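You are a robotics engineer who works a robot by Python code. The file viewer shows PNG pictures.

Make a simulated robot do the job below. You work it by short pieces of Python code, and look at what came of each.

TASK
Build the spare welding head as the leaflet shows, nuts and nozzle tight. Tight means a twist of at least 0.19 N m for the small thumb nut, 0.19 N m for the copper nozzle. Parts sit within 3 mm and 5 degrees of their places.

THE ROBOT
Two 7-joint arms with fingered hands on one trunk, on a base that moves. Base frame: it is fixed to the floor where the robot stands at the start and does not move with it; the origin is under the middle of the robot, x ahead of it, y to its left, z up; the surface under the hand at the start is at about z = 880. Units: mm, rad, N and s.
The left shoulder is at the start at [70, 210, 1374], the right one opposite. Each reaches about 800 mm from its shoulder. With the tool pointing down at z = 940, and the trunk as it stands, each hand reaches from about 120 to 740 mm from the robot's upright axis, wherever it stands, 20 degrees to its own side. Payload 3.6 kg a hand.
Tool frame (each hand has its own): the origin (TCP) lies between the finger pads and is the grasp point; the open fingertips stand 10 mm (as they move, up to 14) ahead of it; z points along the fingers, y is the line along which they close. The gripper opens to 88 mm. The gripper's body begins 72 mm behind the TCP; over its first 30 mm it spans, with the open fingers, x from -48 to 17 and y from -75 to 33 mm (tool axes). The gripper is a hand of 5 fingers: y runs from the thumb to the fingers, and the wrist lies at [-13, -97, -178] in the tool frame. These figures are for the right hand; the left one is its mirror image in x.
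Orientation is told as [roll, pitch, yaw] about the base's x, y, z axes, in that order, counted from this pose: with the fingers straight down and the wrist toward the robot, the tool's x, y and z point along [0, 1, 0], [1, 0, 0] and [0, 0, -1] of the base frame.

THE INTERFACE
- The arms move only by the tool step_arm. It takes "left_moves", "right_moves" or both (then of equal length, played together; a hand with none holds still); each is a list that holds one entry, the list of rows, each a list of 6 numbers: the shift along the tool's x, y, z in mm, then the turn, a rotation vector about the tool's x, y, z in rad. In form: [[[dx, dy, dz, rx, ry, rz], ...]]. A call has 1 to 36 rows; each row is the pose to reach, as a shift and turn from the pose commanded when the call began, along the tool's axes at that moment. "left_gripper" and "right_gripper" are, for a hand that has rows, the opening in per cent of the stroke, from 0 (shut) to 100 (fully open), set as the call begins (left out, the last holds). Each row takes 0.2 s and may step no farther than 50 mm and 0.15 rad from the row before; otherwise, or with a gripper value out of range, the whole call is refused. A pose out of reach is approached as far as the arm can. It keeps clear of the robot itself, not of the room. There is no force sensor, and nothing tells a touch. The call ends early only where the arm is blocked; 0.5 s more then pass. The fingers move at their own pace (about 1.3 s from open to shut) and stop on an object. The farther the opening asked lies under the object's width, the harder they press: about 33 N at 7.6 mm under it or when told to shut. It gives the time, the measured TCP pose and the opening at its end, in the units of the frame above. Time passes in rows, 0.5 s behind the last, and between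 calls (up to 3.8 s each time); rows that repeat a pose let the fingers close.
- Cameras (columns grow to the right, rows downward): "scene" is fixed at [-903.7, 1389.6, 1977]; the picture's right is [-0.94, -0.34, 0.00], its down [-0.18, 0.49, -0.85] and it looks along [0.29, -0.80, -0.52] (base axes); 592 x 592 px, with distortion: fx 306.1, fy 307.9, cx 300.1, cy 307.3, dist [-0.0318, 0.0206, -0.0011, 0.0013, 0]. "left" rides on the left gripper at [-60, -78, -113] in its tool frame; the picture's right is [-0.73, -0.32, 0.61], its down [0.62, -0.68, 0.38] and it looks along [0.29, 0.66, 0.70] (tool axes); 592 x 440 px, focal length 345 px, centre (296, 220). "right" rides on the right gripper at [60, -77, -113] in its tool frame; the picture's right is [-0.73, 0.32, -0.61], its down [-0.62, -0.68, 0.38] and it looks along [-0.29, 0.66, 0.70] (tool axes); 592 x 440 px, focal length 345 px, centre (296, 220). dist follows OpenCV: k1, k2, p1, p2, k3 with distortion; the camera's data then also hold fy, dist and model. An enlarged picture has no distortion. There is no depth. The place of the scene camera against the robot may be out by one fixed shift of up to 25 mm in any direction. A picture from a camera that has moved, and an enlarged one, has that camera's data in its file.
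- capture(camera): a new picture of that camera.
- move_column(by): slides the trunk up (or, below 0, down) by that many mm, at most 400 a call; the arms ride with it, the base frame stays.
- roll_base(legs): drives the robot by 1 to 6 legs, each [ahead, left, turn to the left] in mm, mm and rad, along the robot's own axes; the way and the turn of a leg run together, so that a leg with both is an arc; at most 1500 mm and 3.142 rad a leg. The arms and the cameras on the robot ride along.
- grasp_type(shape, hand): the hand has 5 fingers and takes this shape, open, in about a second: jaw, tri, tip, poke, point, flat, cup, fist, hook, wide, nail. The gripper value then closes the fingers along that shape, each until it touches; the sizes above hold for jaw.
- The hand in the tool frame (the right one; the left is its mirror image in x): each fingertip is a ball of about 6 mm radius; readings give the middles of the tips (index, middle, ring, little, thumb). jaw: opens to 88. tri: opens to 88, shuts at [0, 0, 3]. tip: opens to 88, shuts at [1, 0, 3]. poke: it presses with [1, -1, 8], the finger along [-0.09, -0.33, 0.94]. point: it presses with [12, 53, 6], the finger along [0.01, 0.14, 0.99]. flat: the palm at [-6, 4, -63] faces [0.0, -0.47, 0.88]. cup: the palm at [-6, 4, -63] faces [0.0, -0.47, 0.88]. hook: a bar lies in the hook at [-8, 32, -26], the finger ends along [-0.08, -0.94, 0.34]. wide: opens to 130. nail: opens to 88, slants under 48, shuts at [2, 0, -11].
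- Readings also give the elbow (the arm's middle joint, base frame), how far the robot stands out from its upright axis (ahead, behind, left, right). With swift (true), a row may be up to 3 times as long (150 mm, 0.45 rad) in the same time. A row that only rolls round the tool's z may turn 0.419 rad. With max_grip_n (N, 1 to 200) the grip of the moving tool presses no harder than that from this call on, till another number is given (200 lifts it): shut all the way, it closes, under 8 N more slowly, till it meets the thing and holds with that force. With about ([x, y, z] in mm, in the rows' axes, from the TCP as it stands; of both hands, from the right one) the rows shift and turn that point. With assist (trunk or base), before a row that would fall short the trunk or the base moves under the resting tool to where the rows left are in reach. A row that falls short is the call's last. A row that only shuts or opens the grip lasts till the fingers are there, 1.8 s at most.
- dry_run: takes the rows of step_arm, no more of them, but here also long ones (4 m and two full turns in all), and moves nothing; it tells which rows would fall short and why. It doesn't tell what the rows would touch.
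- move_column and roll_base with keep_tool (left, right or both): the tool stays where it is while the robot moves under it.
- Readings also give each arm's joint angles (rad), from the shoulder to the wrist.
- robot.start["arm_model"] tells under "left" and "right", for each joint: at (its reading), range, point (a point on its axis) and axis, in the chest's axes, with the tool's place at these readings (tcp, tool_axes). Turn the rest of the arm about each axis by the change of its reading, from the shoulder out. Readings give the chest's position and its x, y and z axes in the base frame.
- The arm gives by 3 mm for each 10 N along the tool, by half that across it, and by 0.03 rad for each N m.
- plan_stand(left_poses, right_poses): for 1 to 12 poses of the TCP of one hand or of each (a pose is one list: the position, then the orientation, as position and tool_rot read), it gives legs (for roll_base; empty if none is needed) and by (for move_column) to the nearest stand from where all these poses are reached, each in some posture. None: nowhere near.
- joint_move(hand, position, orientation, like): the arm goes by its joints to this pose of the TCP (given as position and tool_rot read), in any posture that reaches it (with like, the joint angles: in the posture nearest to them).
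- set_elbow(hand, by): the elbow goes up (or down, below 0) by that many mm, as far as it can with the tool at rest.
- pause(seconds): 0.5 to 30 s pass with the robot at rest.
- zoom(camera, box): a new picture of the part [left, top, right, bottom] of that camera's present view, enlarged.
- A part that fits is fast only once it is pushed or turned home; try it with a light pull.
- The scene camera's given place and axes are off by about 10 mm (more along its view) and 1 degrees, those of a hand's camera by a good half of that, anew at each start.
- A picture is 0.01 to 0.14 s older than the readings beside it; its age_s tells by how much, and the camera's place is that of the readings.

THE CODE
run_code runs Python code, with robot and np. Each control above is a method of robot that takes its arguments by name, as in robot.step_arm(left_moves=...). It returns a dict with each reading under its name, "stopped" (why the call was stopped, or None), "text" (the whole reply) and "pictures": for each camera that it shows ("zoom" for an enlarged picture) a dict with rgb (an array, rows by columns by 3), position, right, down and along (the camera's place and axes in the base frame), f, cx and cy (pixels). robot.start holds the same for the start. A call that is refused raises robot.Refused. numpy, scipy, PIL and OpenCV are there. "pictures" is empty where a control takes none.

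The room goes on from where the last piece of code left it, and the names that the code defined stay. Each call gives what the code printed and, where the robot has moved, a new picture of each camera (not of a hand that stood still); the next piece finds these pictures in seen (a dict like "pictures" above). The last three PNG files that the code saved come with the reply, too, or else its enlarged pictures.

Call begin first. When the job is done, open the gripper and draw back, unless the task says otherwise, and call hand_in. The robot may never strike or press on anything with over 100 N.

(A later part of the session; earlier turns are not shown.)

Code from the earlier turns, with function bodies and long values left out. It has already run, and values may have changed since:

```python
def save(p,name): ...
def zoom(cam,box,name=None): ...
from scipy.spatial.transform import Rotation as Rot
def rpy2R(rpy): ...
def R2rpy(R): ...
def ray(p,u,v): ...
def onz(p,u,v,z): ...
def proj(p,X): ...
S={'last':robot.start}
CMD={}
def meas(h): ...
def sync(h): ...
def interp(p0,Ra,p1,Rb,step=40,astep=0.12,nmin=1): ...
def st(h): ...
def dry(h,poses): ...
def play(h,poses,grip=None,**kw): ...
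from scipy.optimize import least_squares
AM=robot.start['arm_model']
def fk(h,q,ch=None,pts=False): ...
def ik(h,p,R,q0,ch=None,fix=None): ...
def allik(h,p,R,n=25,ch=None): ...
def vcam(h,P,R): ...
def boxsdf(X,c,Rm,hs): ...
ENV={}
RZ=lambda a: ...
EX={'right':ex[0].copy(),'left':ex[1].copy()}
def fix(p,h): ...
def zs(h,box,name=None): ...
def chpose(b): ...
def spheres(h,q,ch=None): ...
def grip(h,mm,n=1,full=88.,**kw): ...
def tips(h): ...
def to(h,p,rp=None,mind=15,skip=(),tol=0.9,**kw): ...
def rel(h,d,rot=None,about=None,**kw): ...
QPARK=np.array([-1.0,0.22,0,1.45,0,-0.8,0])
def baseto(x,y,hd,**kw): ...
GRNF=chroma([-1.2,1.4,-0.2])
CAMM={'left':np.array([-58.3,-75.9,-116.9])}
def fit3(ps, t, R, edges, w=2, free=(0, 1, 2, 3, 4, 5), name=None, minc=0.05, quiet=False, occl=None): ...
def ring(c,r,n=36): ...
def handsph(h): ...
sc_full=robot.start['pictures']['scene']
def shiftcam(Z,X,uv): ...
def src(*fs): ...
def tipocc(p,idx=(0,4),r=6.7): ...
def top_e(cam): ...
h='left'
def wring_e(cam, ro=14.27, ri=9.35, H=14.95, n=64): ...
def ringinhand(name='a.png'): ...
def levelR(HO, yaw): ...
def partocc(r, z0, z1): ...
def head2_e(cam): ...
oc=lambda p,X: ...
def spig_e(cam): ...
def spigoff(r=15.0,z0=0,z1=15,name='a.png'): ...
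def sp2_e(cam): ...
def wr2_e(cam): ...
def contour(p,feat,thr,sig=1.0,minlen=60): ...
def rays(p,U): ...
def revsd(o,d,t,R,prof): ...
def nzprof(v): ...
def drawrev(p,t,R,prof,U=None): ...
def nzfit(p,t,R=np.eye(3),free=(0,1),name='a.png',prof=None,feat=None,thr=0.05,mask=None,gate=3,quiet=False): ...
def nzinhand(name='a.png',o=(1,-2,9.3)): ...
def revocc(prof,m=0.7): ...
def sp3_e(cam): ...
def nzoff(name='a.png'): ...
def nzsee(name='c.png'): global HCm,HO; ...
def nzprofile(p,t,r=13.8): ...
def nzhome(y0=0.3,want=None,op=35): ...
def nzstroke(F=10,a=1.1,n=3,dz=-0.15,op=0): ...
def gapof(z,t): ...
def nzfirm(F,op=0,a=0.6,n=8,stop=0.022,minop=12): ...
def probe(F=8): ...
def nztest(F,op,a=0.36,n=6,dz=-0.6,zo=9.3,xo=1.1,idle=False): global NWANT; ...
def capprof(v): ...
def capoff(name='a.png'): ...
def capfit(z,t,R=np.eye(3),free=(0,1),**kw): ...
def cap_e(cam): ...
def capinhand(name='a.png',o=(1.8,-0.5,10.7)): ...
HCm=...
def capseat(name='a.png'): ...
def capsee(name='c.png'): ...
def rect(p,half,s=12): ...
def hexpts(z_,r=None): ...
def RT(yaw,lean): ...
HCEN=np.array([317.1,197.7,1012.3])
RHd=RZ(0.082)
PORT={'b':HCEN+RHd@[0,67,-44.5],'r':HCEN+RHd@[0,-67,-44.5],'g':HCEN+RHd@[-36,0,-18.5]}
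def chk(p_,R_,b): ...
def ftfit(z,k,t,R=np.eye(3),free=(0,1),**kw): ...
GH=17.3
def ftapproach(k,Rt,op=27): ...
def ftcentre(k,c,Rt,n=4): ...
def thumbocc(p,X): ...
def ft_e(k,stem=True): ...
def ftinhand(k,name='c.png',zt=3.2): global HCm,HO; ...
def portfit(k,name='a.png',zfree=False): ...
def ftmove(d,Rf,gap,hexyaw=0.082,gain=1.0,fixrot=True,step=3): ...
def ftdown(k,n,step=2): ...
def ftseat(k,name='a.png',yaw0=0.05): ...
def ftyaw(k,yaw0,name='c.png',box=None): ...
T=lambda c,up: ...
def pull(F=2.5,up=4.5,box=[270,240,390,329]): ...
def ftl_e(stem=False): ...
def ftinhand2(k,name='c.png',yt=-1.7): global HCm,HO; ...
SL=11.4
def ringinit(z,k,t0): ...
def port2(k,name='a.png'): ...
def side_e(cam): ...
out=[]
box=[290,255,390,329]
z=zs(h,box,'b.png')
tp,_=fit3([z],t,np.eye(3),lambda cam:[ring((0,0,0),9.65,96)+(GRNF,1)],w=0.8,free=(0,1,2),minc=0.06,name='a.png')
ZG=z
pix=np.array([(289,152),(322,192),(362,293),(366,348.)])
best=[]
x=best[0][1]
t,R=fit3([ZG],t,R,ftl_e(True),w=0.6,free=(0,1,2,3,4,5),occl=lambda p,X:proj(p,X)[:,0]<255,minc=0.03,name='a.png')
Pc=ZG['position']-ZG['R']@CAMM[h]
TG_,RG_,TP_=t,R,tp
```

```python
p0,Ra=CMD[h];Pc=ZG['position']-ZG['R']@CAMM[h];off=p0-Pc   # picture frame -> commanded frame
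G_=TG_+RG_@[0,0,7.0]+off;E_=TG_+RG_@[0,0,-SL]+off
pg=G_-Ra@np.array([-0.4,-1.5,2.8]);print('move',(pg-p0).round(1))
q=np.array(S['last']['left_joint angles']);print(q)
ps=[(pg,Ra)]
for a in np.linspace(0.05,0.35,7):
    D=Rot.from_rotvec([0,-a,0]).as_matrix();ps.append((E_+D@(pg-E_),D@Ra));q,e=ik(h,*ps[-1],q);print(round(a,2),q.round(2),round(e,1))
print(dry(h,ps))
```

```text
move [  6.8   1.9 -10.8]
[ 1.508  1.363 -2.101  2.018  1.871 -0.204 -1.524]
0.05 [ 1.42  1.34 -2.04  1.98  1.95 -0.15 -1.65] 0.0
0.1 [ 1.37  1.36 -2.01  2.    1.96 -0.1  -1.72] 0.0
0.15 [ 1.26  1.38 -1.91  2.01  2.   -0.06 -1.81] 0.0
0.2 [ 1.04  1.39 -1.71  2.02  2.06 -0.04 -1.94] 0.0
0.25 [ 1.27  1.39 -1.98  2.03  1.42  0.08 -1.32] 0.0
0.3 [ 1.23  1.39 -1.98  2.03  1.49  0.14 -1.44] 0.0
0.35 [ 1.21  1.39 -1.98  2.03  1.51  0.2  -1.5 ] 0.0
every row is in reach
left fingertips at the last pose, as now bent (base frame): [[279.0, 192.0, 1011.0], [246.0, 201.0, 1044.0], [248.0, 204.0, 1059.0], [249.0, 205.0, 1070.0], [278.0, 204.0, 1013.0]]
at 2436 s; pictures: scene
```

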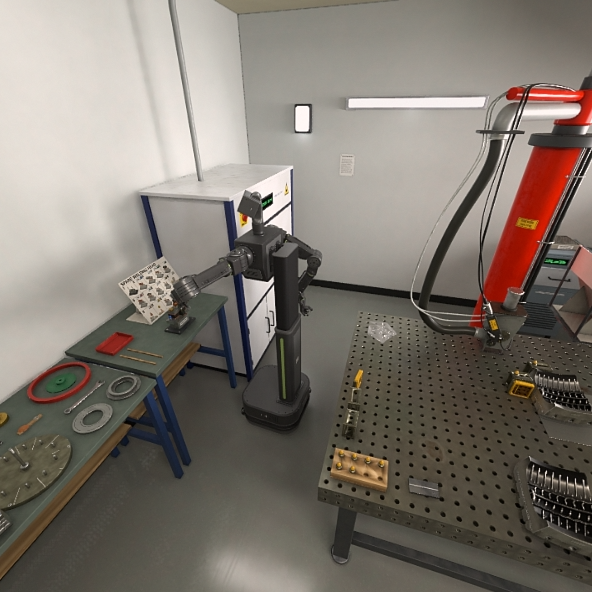

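```python
out=[]
for op,dd in ((7,[2.2,0.6,0]),(12,[2.4,0.7,-1.5]),(19,[2.2,0.6,-4])):
    p0,Ra=CMD[h];play(h,[(p0+np.array(dd)*0.6,Ra),(p0+np.array(dd),Ra)],grip=op/0.88);st(h)
    out.append(zs(h,[275,245,415,349])['rgb'])
save(np.hstack(out),'a.png');zoom('scene',[165,300,195,330],'c.png');
```

```text
left t 2437.0 pos [ 279.7  195.7 1026.1] rpy [0.618, -0.032, -1.52] open 4.8 err [ 0.642  2.435 -0.822] q [1.501, 1.361, -2.091, 2.011, 1.892, -0.209, -1.545]
left t 2437.7 pos [ 280.6  196.  1024.4] rpy [0.619, -0.031, -1.519] open 9.1 err [-0.858  2.035 -1.022] q [1.485, 1.356, -2.075, 1.997, 1.923, -0.209, -1.578]
left t 2438.3 pos [ 282.3  195.9 1021.2] rpy [0.619, -0.032, -1.519] open 15.8 err [-1.358  1.335 -0.222] q [1.464, 1.346, -2.063, 1.983, 1.948, -0.206, -1.606]
at 2438 s; pictures: scene, left, a.png, c.png
```

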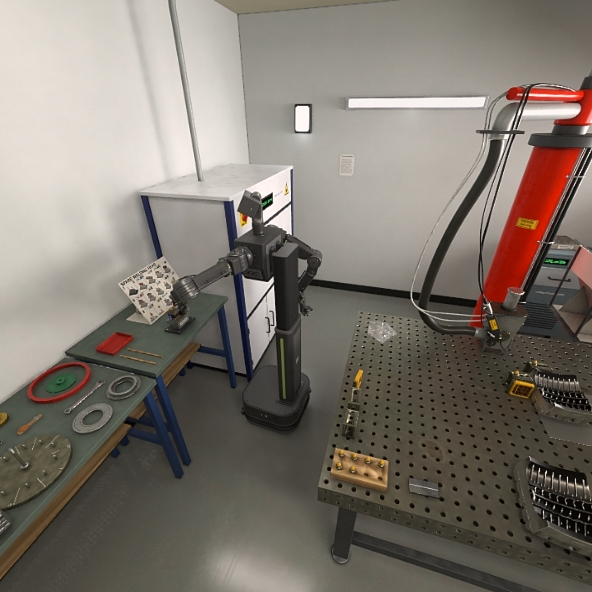

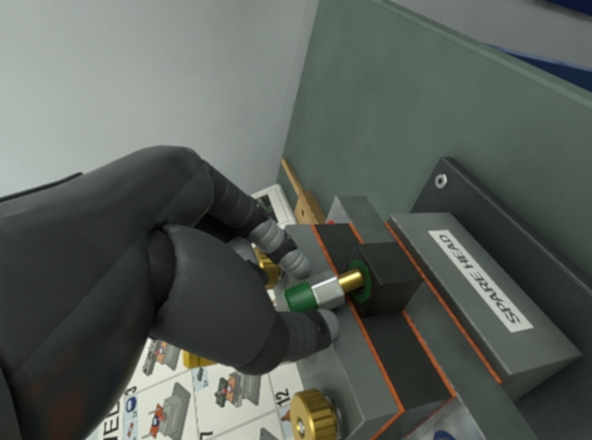

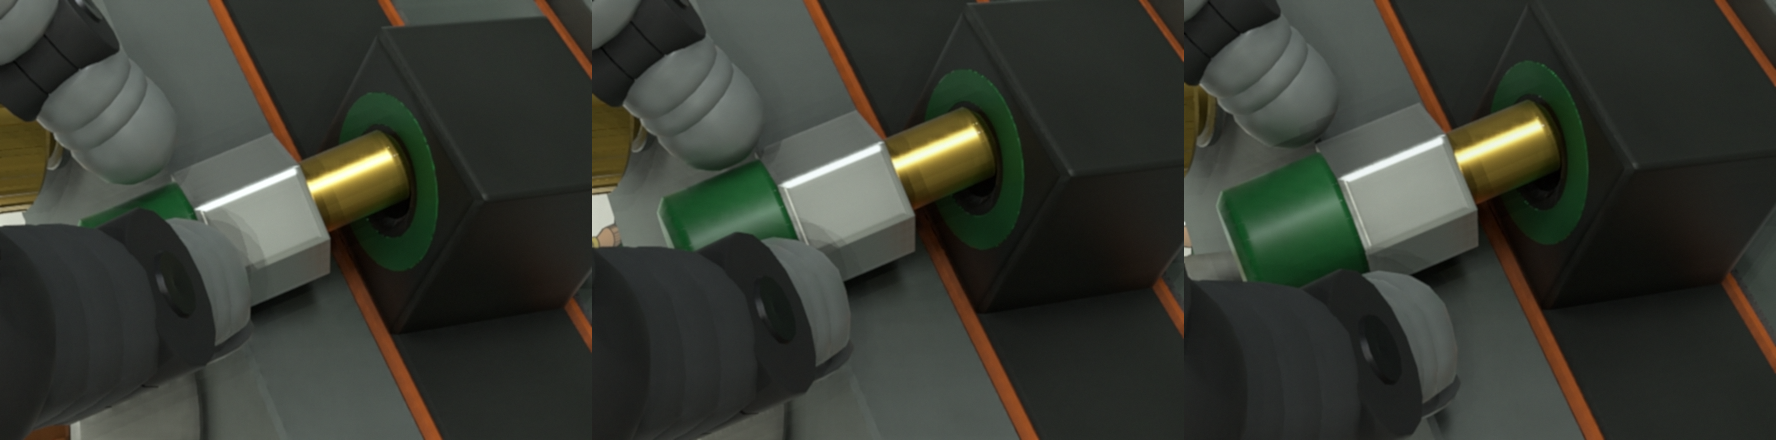

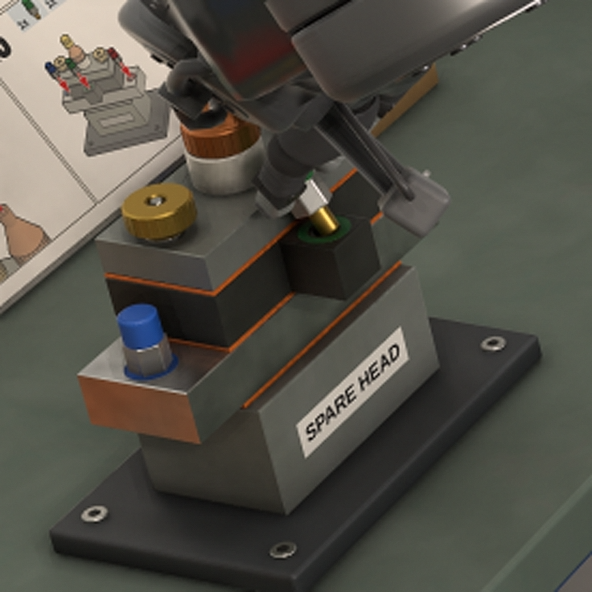

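```python
def leanfit(name='a.png'):
    global TG_,RG_,TP_
    box=[275,245,395,334];z=zs(h,box);z['box']=box
    HC_=HCm;t=ringinit(z,'g',PORT['g']+[0.5,0.5,0.5]);tp,_=fit3([z],t,np.eye(3),lambda cam:[ring((0,0,0),9.65,96)+(GRNF,1)],w=0.8,free=(0,1,2),minc=0.06,quiet=True)
    tt=tipocc(z,idx=(4,),r=8.0)
    t,R=fit3([z],TG_-TP_+tp,RG_,ftl_e(True),w=1.5,free=(0,1,3,4,5),occl=tt,minc=0.03,quiet=True)
    t,R=fit3([z],t,R,ftl_e(True),w=0.6,free=(0,1,2,3,4,5),occl=tt,minc=0.03,name=name,quiet=True)
    Pc=z['position']-z['R']@CAMM[h];TG_,RG_,TP_=t,R,tp
    print('port',tp.round(1),'axis',R[:,2].round(3),'stem end-port',(t+R@[0,0,-SL]-tp).round(1),'hex mid-port',(t+R@[0,0,6.5]-tp).round(1),'tips-port',(Pc+tips(h)[[0,4]]@z['R'].T-tp).round(1).tolist())
    return z,t+R@[0,0,6.5]-(Pc+z['R']@[-0.4,-1.8,2.8])
z,d=leanfit();print(d.round(1))
rel(h,[d[0]*0.8-0.3,d[1]*0.8,d[2]],step=2);st(h)
z,d=leanfit();print(d.round(1));zoom('scene',[165,300,195,330],'c.png');
```

```text
port [279.8 198.2 995.2] axis [0.349 0.1   0.932] stem end-port [-1.6 -1.1 -0.9] hex mid-port [ 4.7  0.7 15.8] tips-port [[6.1, -16.3, 21.3], [3.9, 15.1, 21.5]]
[ 0.3 -0.  -6. ]
left t 2439.3 pos [ 283.4  195.3 1014.5] rpy [0.619, -0.032, -1.519] open 16.0 err [-0.206  0.739 -0.971] q [1.436, 1.337, -2.051, 1.97, 1.969, -0.194, -1.634]
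port [280.  198.5 994.5] axis [0.33  0.11  0.937] stem end-port [-2.1 -0.7 -0.4] hex mid-port [ 3.8  1.2 16.4] tips-port [[6.2, -16.7, 15.4], [4.1, 14.7, 15.6]]
[-0.7  1.   0.6]
at 2439 s; pictures: scene, left, a.png, c.png
```

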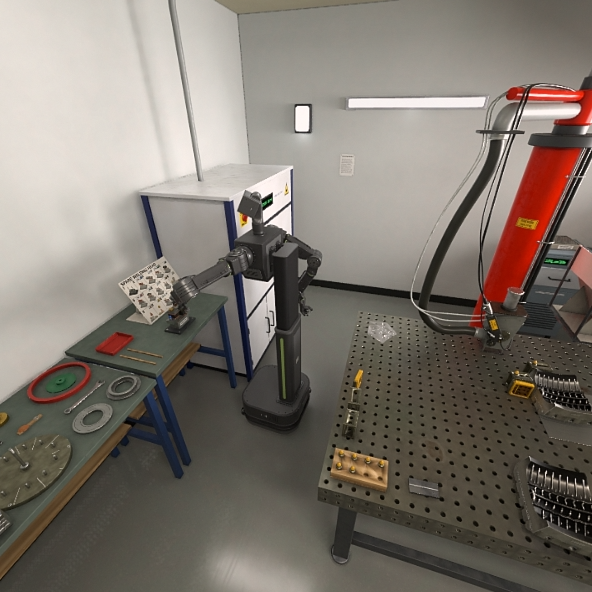

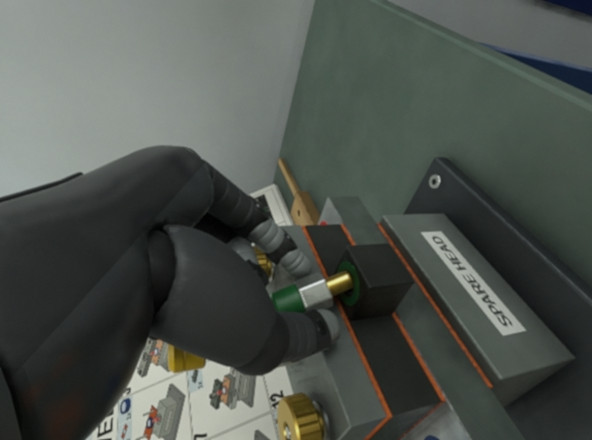

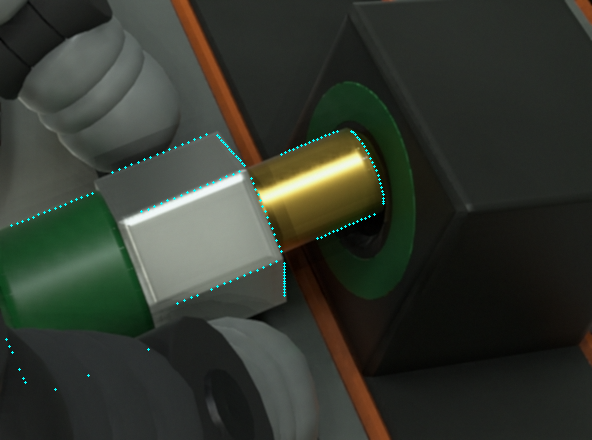

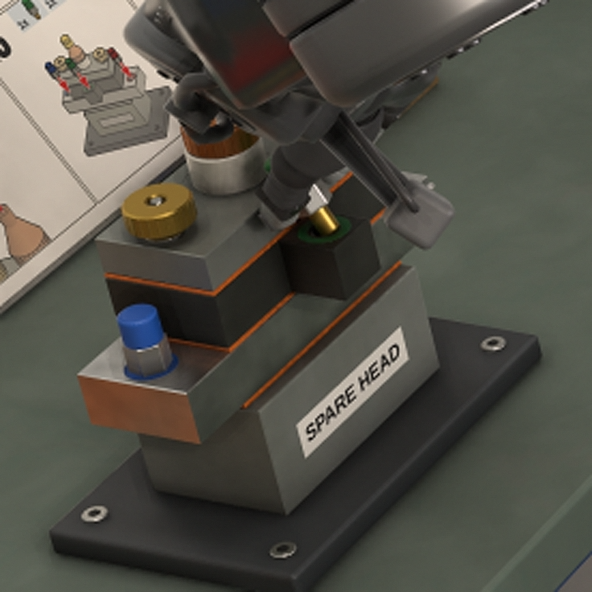

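```python
rel(h,[-0.6,0.7,0.2],step=1)
play(h,[CMD[h]]*4,grip=0,max_grip_n=5);st(h)
z,d=leanfit();print(d.round(1));zoom('scene',[165,300,195,330],'c.png');
```

```text
left t 2441.3 pos [ 285.5  197.3 1013.6] rpy [0.615, -0.032, -1.522] open 0.0 err [ 2.494  2.039 -2.071] q [1.433, 1.337, -2.046, 1.969, 1.977, -0.199, -1.641]
port [278.5 197.9 993.9] axis [0.224 0.174 0.959] stem end-port [ 0.1 -2.6 -1.9] hex mid-port [ 4.1  0.5 15.3] tips-port [[2.4, 2.1, 15.8], [8.4, -0.9, 20.4]]
[-1.5  0.3 -0.8]
at 2443 s; pictures: scene, left, a.png, c.png
```

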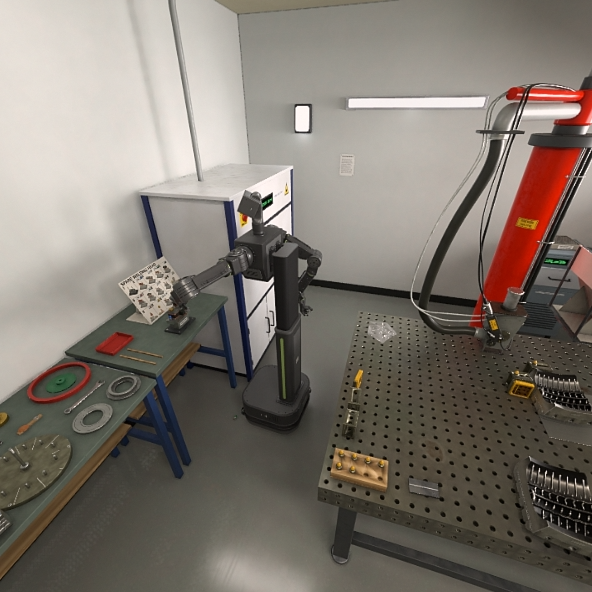

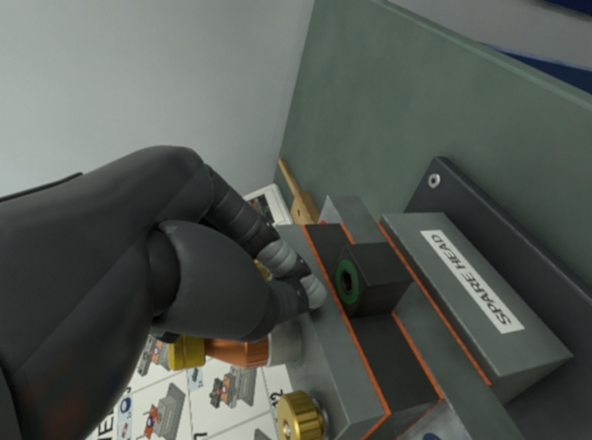

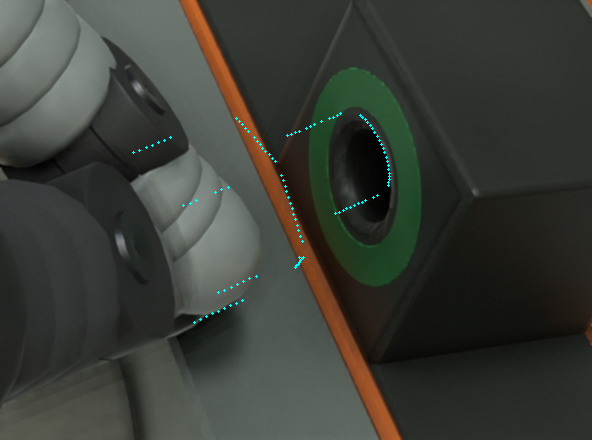

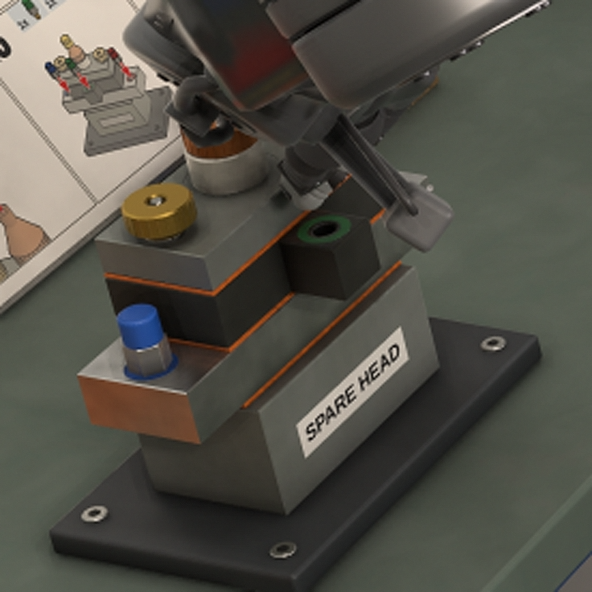

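```python
sf=zoom('scene',[220,401,250,431],'a.png')
grip(h,22,n=2,max_grip_n=200)
rel(h,[-20,0,15],step=5);rel(h,[-25,0,60],step=15);sync(h);st(h)
sf2=zoom('scene',[220,401,250,431],'b.png')
print(robot.start['text'][:3000] if 'text' in robot.start else robot.start.keys())
```

```text
left t 2448.1 pos [ 237.2  197.3 1090. ] rpy [0.62, -0.031, -1.52] open 22.2 err [0. 0. 0.] q [1.604, 1.588, -2.009, 2.244, 1.679, -0.405, -1.306]
t: 0.0
left_position: [415.3, 388.0, 1219.8]
left_tool_rot: [-0.004, 0.002, -0.001]
left_opening: 87.6
left_shape: jaw
left_fingertips: [[-4.5, 48.8, 2.2], [9.4, 51.2, 2.5], [22.9, 50.3, 0.3], [36.5, 48.1, -15.8], [-0.1, -49.2, 0.7]]
left_joint angles: [0.204, 2.119, -0.452, 2.244, 1.41, -0.539, 0.761]
left_elbow: [65.5, 478.6, 1525.9]
right_position: [410.0, -21.1, 983.1]
right_tool_rot: [-0.002, 0.002, -0.001]
right_opening: 87.6
right_shape: jaw
right_fingertips: [[4.7, 49.4, 1.3], [-9.0, 50.0, 2.3], [-23.2, 49.7, 0.2], [-35.7, 47.7, -16.2], [-0.5, -50.0, 1.0]]
right_joint angles: [-0.094, -0.103, -0.536, 2.023, -0.429, -1.405, 0.431]
right_elbow: [65.5, -162.8, 1069.6]
trunk travel left (down, up): [-910.0, 30.0]
robot x, y, heading: [3.2, 0.3, -0.003]
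stands out: [480.0, 267.0, 556.0, 267.0]
chest position: [2.5, 2.7, 1375.2]
chest axes: [[1.0, 0.0, -0.0013], [0.0, 1.0, -0.0016], [0.0013, 0.0016, 1.0]]
at 2448 s; pictures: scene, left, a.png, b.png
```

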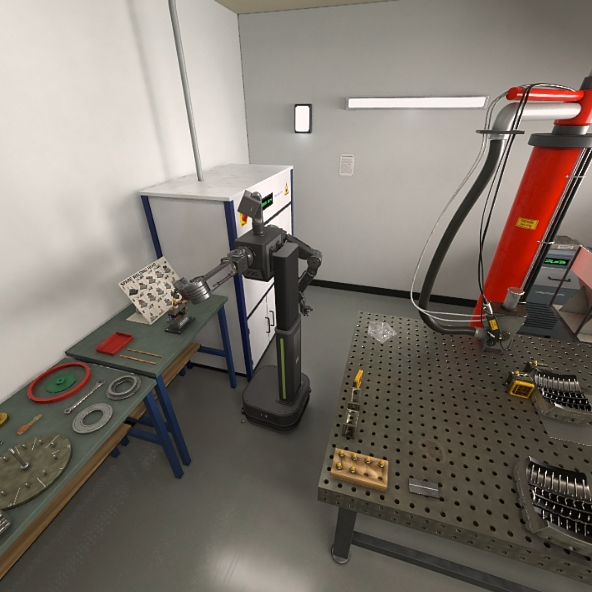

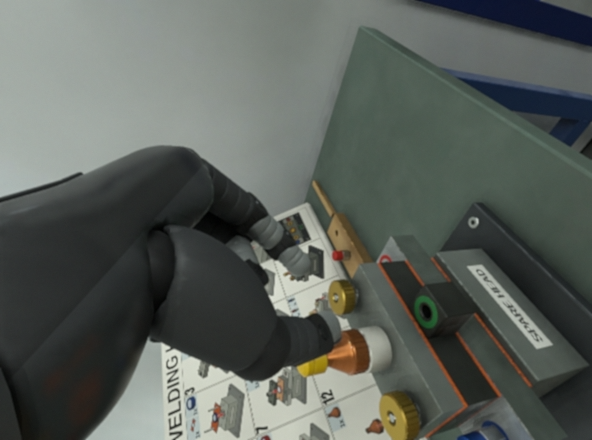

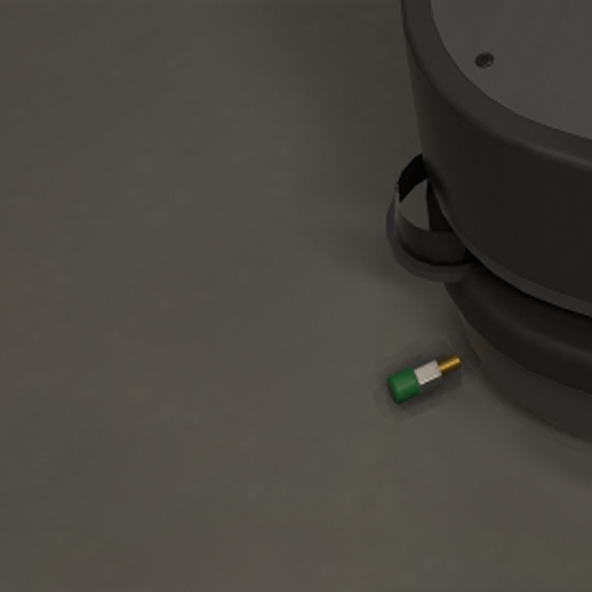

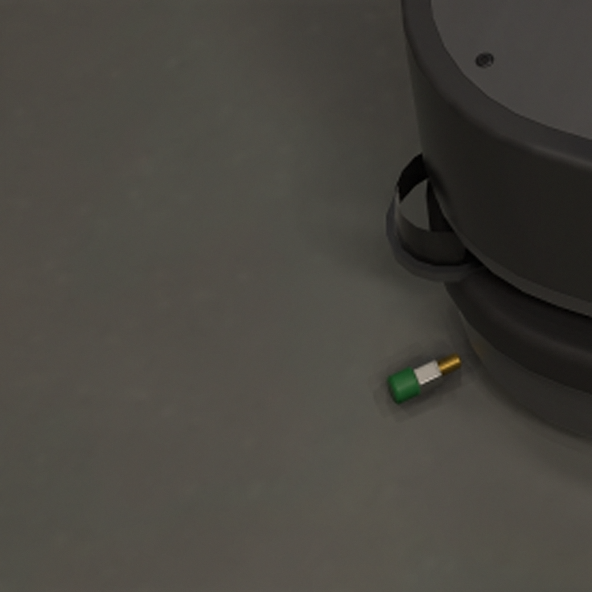

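```python
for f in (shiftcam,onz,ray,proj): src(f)
print(type(sc_full), {k:(np.round(v,3) if k!='rgb' else v.shape) for k,v in sc_full.items() if k in ('position','right','down','along','f','rgb')})
print({k:np.round(v,3) for k,v in seen['scene'].items() if k in ('position','right','down','along','f')})
print({k:np.round(v,3) for k,v in sf.items() if k in ('position','right','down','along','f','cx','cy')})
print(S['last']['text'][-1500:])
print('cap',onz(sf,394,389,7),'stem',onz(sf,459,361,5))
zh=zoom('scene',[165,300,195,330])
print(proj(zh,PORT['b']+[0,0,23.3]),proj(zh,HCEN+RHd@[-36,0,-17.7]))
save(zh['rgb'],'a.png')
big=zoom('scene',[130,250,430,570],'b.png')
```

```text
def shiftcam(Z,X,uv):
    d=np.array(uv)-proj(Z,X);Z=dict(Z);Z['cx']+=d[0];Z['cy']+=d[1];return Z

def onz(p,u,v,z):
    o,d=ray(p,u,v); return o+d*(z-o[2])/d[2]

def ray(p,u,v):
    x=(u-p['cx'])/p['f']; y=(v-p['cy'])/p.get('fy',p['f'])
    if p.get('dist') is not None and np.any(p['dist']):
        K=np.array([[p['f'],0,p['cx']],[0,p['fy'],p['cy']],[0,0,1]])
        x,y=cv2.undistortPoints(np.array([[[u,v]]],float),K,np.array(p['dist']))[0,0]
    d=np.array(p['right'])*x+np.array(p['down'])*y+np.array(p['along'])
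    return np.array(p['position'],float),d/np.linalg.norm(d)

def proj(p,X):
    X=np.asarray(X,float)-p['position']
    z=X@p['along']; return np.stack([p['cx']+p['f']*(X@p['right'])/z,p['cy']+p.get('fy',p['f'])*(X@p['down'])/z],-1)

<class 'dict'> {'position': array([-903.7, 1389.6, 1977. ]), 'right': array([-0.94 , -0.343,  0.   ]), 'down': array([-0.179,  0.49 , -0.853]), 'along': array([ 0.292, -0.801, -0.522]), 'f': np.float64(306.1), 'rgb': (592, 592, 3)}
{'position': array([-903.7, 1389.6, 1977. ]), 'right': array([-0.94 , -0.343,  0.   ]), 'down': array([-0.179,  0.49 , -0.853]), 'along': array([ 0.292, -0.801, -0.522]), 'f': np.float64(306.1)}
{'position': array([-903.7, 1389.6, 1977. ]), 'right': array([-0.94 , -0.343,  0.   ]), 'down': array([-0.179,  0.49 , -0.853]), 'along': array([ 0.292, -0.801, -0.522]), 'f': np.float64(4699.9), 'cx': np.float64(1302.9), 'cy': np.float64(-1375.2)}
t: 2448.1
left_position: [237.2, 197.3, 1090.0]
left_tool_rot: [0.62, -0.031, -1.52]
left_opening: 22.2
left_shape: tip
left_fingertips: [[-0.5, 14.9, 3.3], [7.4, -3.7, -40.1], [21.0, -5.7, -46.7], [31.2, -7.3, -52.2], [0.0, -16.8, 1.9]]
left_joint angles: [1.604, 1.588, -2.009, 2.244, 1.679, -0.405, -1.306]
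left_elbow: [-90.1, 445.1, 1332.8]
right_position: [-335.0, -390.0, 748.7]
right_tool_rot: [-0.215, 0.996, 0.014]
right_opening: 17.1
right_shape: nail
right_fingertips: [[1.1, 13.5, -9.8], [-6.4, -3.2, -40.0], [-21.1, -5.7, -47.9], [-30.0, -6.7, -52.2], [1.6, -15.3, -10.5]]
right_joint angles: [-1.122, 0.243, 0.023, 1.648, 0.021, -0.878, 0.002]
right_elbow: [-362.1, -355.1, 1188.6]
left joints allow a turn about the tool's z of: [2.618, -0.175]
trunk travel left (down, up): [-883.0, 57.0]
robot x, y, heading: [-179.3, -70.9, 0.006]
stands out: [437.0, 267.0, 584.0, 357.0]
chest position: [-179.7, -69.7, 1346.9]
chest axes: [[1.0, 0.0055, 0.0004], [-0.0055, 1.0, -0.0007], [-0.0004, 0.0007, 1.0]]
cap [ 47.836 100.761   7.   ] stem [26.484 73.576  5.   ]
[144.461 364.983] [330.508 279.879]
at 2448 s; pictures: a.png, b.png
```

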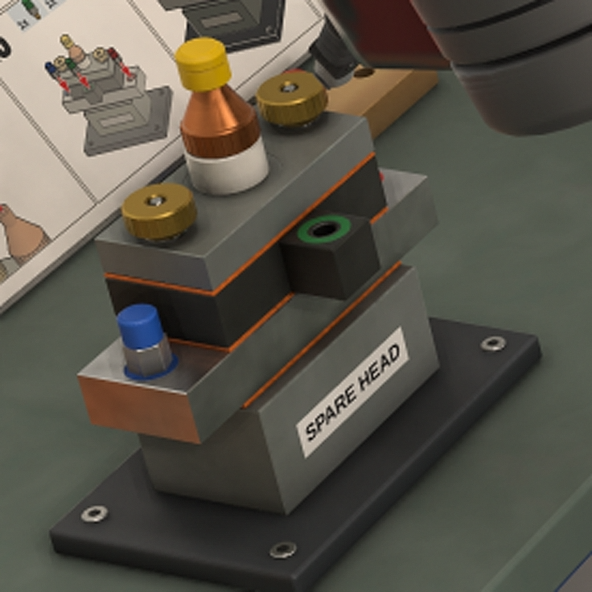

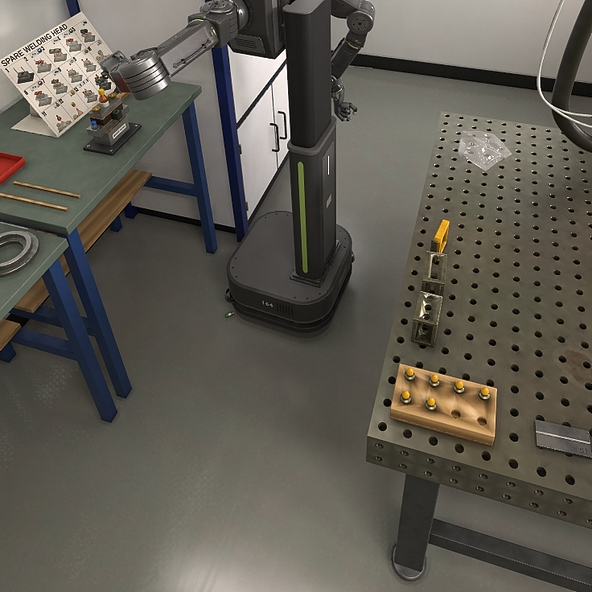

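```python
Xr=HCEN+RHd@[-36,0,-17.7];o,d=ray(zh,324,229);want=(Xr-o)/np.linalg.norm(Xr-o);DSC=Rot.from_rotvec(np.cross(d,want)).as_matrix()
def scfix(p):
    q=dict(p)
    for k in ('right','down','along'): q[k]=DSC@np.array(p[k])
    return q
B_=scfix(big);print('fitting cap',onz(scfix(sf),394,389,7).round(0),'stem',onz(scfix(sf),459,361,5).round(0))
for nm,uv in dict(benchR=(211,252),cab=(241,242),benchL=(123,396),bench2=(107,421),weldfoot=(410,566),wallL=(355,66),wallR=(590,97)).items(): print(nm,onz(B_,*uv,0).round(0))
for z_ in (750,800,850,900): print(z_,onz(B_,368,435,z_).round(0),onz(B_,441,112,z_).round(0))
print('shelf',[onz(B_,152,173,z_).round(0) for z_ in (300,400,450,500)],[onz(B_,12,314,z_).round(0) for z_ in (300,400,450,500)])
print('base top corners',[onz(B_,u,v,250).round(0) for u,v in ((227,272),(322,310),(352,235))])
```

```text
fitting cap [ 28. 127.   7.] stem [  7. 100.   5.]
benchR [ 271. -166.    0.]
cab [ 170. -272.    0.]
benchL [210. 552.   0.]
bench2 [205. 646.   0.]
weldfoot [-886.  686.    0.]
wallL [  220. -2159.     0.]
wallR [-1424. -2294.     0.]
750 [-755.  761.  750.] [-657. -559.  750.]
800 [-761.  787.  800.] [-667. -479.  800.]
850 [-767.  812.  850.] [-677. -400.  850.]
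900 [-773.  838.  900.] [-687. -321.  900.]
shelf [array([ 610., -267.,  300.]), array([ 520., -169.,  400.]), array([ 475., -119.,  450.]), array([429., -70., 500.])] [array([599., 567., 300.]), array([510., 616., 400.]), array([465., 641., 450.]), array([420., 665., 500.])]
base top corners [array([  9., 100., 250.]), array([-405.,  137.,  250.]), array([-388., -260.,  250.])]
at 2448 s; pictures: none, as the robot has not moved
```

```python
FLP=np.array([18,114,0.]);YF=2.477
rg=np.array(AM[h]['range'])
def basesd(C,b):
    L=(C-[b[0],b[1],0])@RZ(b[2]);d1=boxsdf(L,np.array([0,0,130.]),np.eye(3),np.array([115,115,1.]))
    dxy=np.linalg.norm(np.maximum(np.abs(L[:,:2])-115,0),axis=1)-135;dz=L[:,2]-270
    d=np.where((dxy>0)&(dz>0),np.hypot(dxy,dz),np.maximum(dxy,dz))
    dc=boxsdf(L,np.array([-110,0,700.]),np.eye(3),np.array([70,116,700.]));dch=boxsdf(L,np.array([10,0,1375+b[3]-40]),np.eye(3),np.array([110,140,130.]))
    return np.minimum(d,dc),dch
def scan(p_,R_,b,n=14):
    out=[]
    for q,mar,el in allik(h,p_,R_,n=n,ch=chpose(b)):
        C,r=spheres(h,q,chpose(b));d1,d2=basesd(C,b);cl=min((d1-r)[:-4].min(),(d2-r)[:-6].min())
        out.append((min(mar,cl/80),round(float(mar),2),round(float(cl)),q.round(2).tolist(),el.round().tolist()))
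    return sorted(out,key=lambda o:-o[0])
for b in [(-300,-200,0,-700),(-300,-200,0,-800),(-250,-250,0.6,-700),(-250,-250,0.6,-800),(-250,-250,1.0,-700),(-250,-250,1.0,-800),(-250,-250,1.4,-750),(-250,-250,1.4,-850)]:
    o=scan(FLP+[0,0,0],rpy2R([0,0,YF]),b);print(b,o[0][1:] if o else None)
```

```text
(-300, -200, 0, -700) (0.21, 55, [0.64, -0.19, 1.84, 0.54, -2.1, -0.96, 2.44], [-56.0, -23.0, 425.0])
(-300, -200, 0, -800) None
(-250, -250, 0.6, -700) None
(-250, -250, 0.6, -800) (0.0, 110, [1.11, -0.06, -2.57, 0.85, -1.45, 1.2, -0.15], [-75.0, 81.0, 420.0])
(-250, -250, 1.0, -700) None
(-250, -250, 1.0, -800) None
(-250, -250, 1.4, -750) None
(-250, -250, 1.4, -850) None
at 2448 s; pictures: none, as the robot has not moved
```

```python
print({k:np.round(v,4) for k,v in EX.items()},{k:np.round(v,2) for k,v in CAMM.items()},np.round(QPARK,2))
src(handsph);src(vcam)
def scanh(hh,p_,R_,b,n=14,env=True):
    out=[]
    for q,mar,el in allik(hh,p_,R_,n=n,ch=chpose(b)):
        C,r=spheres(hh,q,chpose(b));d1,d2=basesd(C,b);cl=min((d1-r)[:-4].min(),(d2-r)[:-6].min())
        ce={k:float((boxsdf(C[9:],c_,Rm,hs)-r[9:]).min()) for k,(c_,Rm,hs) in ENV.items() if k!='clutter'};k=min(ce,key=ce.get)
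        out.append((min(mar,cl/80,ce[k]/30),round(float(mar),2),round(float(cl)),k,round(ce[k]),q.round(2).tolist(),el.round().tolist()))
    return sorted(out,key=lambda o:-o[0])
for b in [(-280,480,-0.6,-700),(-280,480,-0.6,-780),(-300,450,-0.4,-740)]:
    for z_ in (-5,150):
        o=scanh('right',FLP+[0,0,z_],rpy2R([0,0,-0.665]),b);print(b,z_,o[0][1:] if o else None)
def RHS(psi,pitch=0):
    z_=np.array([np.cos(psi),np.sin(psi),0]);x_=np.array([0,0,1.]);R=np.c_[x_,np.cross(z_,x_),z_];return R@Rot.from_rotvec([0,-pitch,0]).as_matrix()
for b in [(-250,300,0,-21),(-250,400,0,-21),(-250,400,0,-150),(-300,300,0,-150)]:
    for psi in (0.1,0.6):
        o=scanh('right',PORT['g']+[0,0,28]+RHS(psi)@[0,0,10],RHS(psi),b);print(b,psi,o[0][1:] if o else None)
for q in ([-1.1,0.24,0.02,1.65,0.02,-0.87,0],[-1.1,0.24,0.02,2.2,0.02,-0.87,0],[-1.1,0.24,0.02,2.4,0.02,-0.3,0],[-1.1,0.24,0.02,2.45,0.02,-1.2,0]):
    C,r=spheres('left',np.array(q),chpose((0,0,0,0)));p_,R_=fk('left',np.array(q),chpose((0,0,0,0)));print(q,p_.round(),(C-r[:,None]).min(0).round(),(C+r[:,None]).max(0).round())
```

```text
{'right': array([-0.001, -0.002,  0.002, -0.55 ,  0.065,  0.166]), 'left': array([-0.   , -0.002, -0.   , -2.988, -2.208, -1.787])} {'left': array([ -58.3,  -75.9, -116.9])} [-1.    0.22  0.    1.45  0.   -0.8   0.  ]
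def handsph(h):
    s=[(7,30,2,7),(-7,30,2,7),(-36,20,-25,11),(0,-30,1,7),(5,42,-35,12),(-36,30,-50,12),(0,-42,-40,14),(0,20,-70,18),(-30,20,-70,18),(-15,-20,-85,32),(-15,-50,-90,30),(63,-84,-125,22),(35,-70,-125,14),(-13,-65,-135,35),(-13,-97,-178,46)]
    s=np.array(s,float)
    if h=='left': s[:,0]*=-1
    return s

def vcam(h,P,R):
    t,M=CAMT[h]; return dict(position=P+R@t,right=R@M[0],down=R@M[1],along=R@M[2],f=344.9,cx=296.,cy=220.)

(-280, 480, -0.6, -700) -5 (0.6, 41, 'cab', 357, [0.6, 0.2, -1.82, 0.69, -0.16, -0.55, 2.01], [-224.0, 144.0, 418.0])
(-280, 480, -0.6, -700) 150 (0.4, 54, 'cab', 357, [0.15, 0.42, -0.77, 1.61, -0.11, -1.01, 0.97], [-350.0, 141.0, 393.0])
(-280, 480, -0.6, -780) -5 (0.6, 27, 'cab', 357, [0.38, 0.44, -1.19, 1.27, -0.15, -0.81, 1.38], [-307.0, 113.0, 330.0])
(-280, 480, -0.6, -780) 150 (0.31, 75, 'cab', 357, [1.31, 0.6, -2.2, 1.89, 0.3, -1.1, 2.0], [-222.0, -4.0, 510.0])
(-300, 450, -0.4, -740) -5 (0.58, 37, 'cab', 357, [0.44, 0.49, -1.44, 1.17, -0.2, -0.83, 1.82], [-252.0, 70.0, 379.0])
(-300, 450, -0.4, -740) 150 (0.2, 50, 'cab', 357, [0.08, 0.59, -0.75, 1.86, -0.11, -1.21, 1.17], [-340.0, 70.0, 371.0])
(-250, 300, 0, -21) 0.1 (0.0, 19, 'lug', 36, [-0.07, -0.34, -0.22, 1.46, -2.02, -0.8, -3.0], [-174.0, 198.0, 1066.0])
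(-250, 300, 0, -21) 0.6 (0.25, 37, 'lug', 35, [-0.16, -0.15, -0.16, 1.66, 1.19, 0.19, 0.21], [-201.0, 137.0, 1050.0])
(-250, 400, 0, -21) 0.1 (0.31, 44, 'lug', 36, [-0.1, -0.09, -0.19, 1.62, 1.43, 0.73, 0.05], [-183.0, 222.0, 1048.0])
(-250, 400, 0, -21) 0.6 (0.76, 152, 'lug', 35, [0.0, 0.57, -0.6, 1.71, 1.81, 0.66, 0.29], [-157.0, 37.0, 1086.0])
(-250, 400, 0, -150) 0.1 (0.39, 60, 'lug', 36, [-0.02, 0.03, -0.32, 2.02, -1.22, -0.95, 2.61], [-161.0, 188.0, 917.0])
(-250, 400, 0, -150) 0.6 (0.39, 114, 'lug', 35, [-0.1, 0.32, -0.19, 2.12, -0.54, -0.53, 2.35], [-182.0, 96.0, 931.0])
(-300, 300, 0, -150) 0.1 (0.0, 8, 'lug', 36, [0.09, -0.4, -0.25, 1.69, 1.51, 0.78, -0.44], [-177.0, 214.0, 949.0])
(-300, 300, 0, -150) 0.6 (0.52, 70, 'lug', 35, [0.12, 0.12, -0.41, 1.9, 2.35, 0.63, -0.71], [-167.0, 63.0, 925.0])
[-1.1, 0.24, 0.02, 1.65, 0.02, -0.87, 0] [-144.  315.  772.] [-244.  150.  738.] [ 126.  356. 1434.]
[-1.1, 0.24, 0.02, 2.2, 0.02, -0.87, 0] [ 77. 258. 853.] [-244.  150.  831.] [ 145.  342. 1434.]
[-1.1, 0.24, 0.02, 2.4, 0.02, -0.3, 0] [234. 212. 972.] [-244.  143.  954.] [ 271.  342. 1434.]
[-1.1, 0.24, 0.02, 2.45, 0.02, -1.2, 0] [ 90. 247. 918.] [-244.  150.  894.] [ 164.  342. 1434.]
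at 2448 s; pictures: none, as the robot has not moved
```

```python
baseto(-300,-110,0);st('left')
qL=np.array([-1.1,0.62,0.02,2.3,0.02,-1.0,0.])
C,r=spheres('left',qL,chpose((0,0,0,0)));print((C-r[:,None]).min(0).round(),(C+r[:,None]).max(0).round())
d1,d2=basesd(C+[0,0,-780],(0,0,0,-780));print((d1-r)[:-4].min().round(),(d2-r)[:-6].min().round())
pL,RL_=fk('left',qL);print(pL.round(),R2rpy(RL_))
to('left',[60,300,1090],RT(-0.6,-0.2),tol=None,mind=20)
zoom('scene',[220,401,250,431],'a.png');
```

```text
base [-296.9, -108.7, 0.002] [-298.9, -108.7, 1347.8]
left t 2450.2 pos [ 117.9  156.5 1089. ] rpy [0.618, -0.031, -1.525] open 22.2 err [0. 0. 0.] q [1.602, 1.588, -2.009, 2.244, 1.681, -0.405, -1.307]
[-201.  150.  868.] [ 183.  447. 1434.]
-24.0 143.0
[-186.  219.  865.] [ 0.306  0.499 -0.401]
left t 2452.7 pos [  60.2  298.7 1091. ] rpy [0.203, -0.003, -0.601] open 22.2 err [ 0.2 -1.3  1. ] q [1.557, 1.927, -1.838, 2.238, 1.407, -0.675, -0.344]
at 2453 s; pictures: scene, right, left, a.png
```

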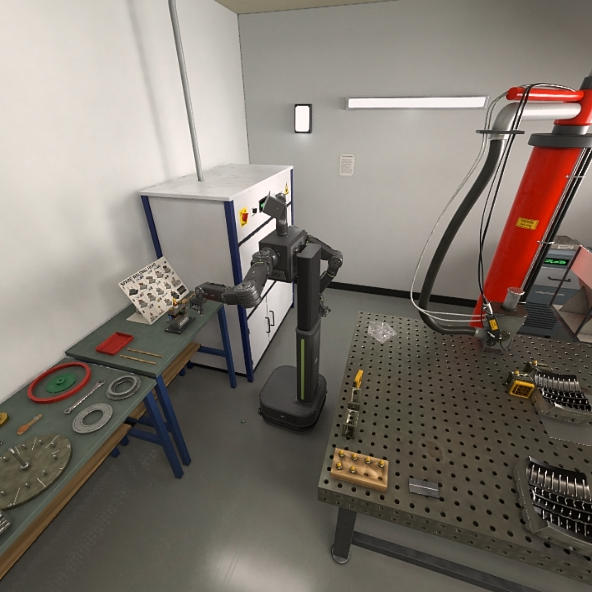

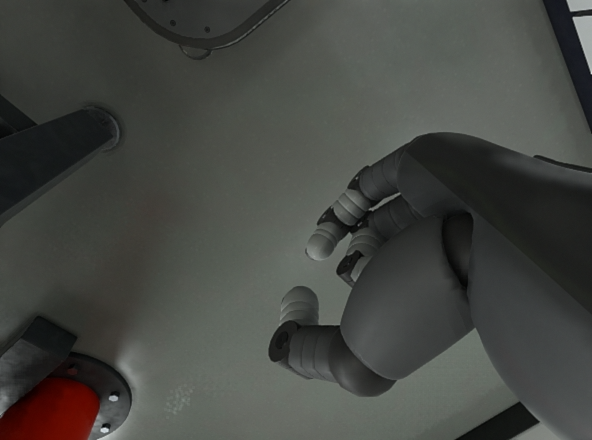

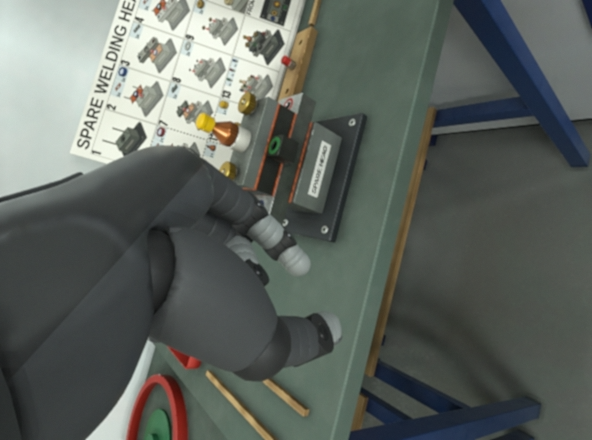

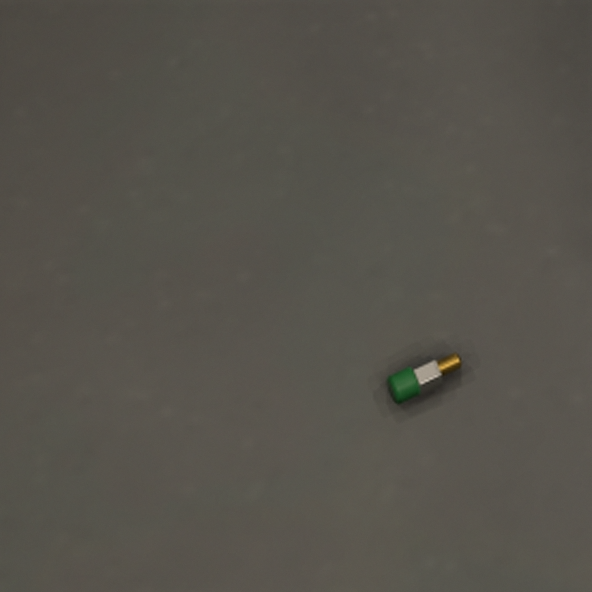

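```python
to('left',[-10,320,1130],RT(-0.3,0),tol=None,mind=20)
b=(-300,520,0,-740)
for z_ in (-8,150):
    o=scanh('right',FLP+[0,0,z_],rpy2R([0,0,-0.665]),b);print(b,z_,[x[1:] for x in o[:2]])
baseto(-300,520,0);st('left');st('right')
o=scanh('right',[-60,130,900],rpy2R([0,0,-0.3]),(-300,520,0,-28),n=20);print([x[1:] for x in o[:4]])
```

```text
left t 2454.2 pos [ -11.   319.7 1129.7] rpy [-0.001, -0.003, -0.304] open 22.2 err [-1.  -0.3 -0.3] q [1.559, 2.215, -1.691, 2.321, 1.644, -0.838, -0.258]
(-300, 520, 0, -740) -8 [(0.67, 88, 'cab', 357, [0.15, 0.89, -1.25, 1.28, -0.29, -0.74, 2.21], [-191.0, 87.0, 423.0]), (0.63, 88, 'cab', 357, [0.32, 0.91, -1.54, 1.28, -0.26, -0.78, 2.37], [-163.0, 84.0, 434.0])]
(-300, 520, 0, -740) 150 [(0.43, 40, 'cab', 357, [-0.5, 0.23, 0.32, 1.98, 0.01, -0.99, 0.58], [-349.0, 229.0, 361.0]), (0.42, 100, 'cab', 357, [-0.51, 1.04, -0.29, 1.98, -0.03, -1.0, 1.61], [-287.0, 47.0, 480.0])]
base [-300.3, 518.6, 0.002] [-302.0, 518.9, 1340.6]
left t 2458.1 pos [ -12.7  946.1 1129.9] rpy [0.001, -0.003, -0.304] open 22.2 err [0. 0. 0.] q [1.559, 2.215, -1.691, 2.323, 1.642, -0.838, -0.258]
right t 2458.1 pos [-459.6  199.1  749.2] rpy [-0.213, 0.995, 0.009] open 17.1 err [0. 0. 0.] q [-1.14, 0.246, 0.028, 1.674, 0.024, -0.888, 0.003]
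[(0.31, 209, 'table', 259, [-0.72, 1.59, -0.59, 2.2, -0.46, -0.88, 2.21], [-220.0, 0.0, 1323.0]), (0.21, 209, 'table', 259, [1.06, 1.59, -2.35, 2.2, -0.45, -0.86, 2.17], [-228.0, 0.0, 1321.0]), (0.19, 127, 'table', 259, [-0.96, 0.5, 0.36, 2.2, 0.29, -0.73, 0.5], [-433.0, 152.0, 1173.0]), (0.18, 209, 'table', 259, [-0.66, 1.59, -0.65, 2.2, 2.68, 0.87, -0.93], [-220.0, 0.0, 1323.0])]
at 2458 s; pictures: scene, right, left
```

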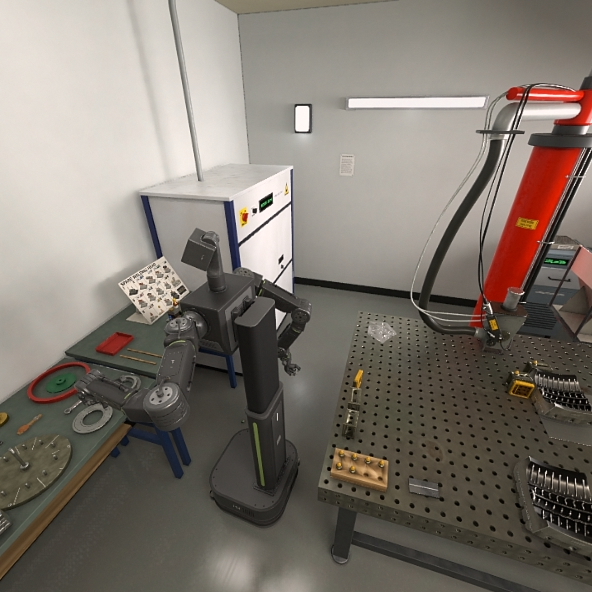

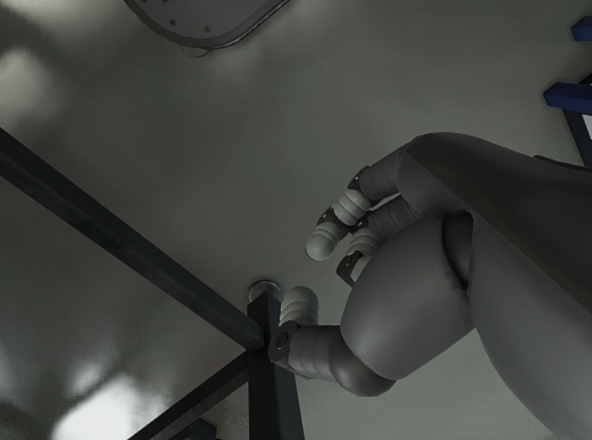

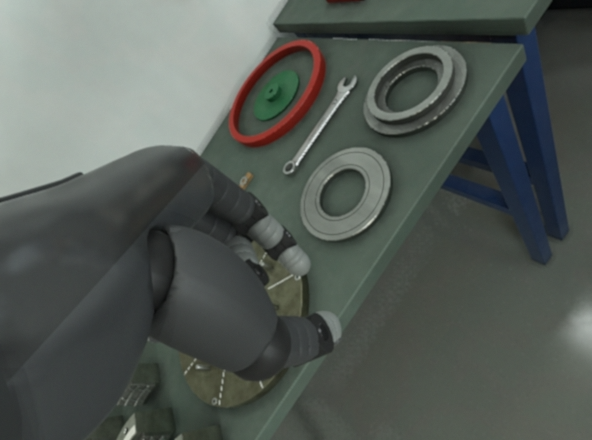

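```python
pl=fix(seen['left'],'left');print([onz(pl,u,v,860).round() for u,v in ((522,48),(262,420))],S['last']['left_elbow'])
C,r=spheres('left',np.array(S['last']['left_joint angles']));print((C-r[:,None]).min(0).round(),(C+r[:,None]).max(0).round())
sync('right');pr_=np.array([-10,115,830.]);Rr=rpy2R([0,0,-0.665])
ps=interp(*CMD['right'],pr_,Rr,40,0.12);q=np.array(S['last']['right_joint angles'])
for pp,RR in ps[::2]+[ps[-1]]:
    q,e=ik('right',pp,RR,q);C,r=spheres('right',q);print(q.round(2),round(e,1),(C-r[:,None]).min(0).round(),(C+r[:,None]).max(0).round())
print(dry('right',ps))
```

```text
[array([157., 608., 860.]), array([ 123., 1185.,  860.])] [-391.7, 990.4, 1341.0]
[-455.  669. 1123.] [  37. 1050. 1400.]
[-1.15  0.25  0.07  1.77  0.06 -0.91  0.03] 0.0 [-552.  149.  723.] [-176.  364. 1398.]
[-1.12  0.25  0.16  1.9   0.13 -0.92  0.09] 0.0 [-547.  131.  740.] [-176.  364. 1398.]
[-1.05  0.24  0.24  1.98  0.17 -0.93  0.16] 0.0 [-536.  112.  757.] [-176.  364. 1398.]
[-0.94  0.21  0.3   2.02  0.18 -0.94  0.23] 0.0 [-518.   94.  775.] [-133.  364. 1398.]
[-0.79  0.18  0.35  2.01  0.14 -0.93  0.32] 0.0 [-488.   78.  793.] [ -63.  364. 1398.]
[-0.62  0.13  0.38  1.97  0.07 -0.9   0.4 ] 0.0 [-448.   63.  812.] [   5.  364. 1398.]
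[-0.53  0.1   0.39  1.93  0.01 -0.87  0.44] 0.0 [-423.   56.  821.] [  38.  364. 1398.]
every row is in reach
right fingertips at the last pose, as now bent (base frame): [[3.0, 108.0, 840.0], [-16.0, 111.0, 870.0], [-27.0, 102.0, 877.0], [-33.0, 95.0, 882.0], [-20.0, 125.0, 841.0]]
at 2458 s; pictures: scene
```

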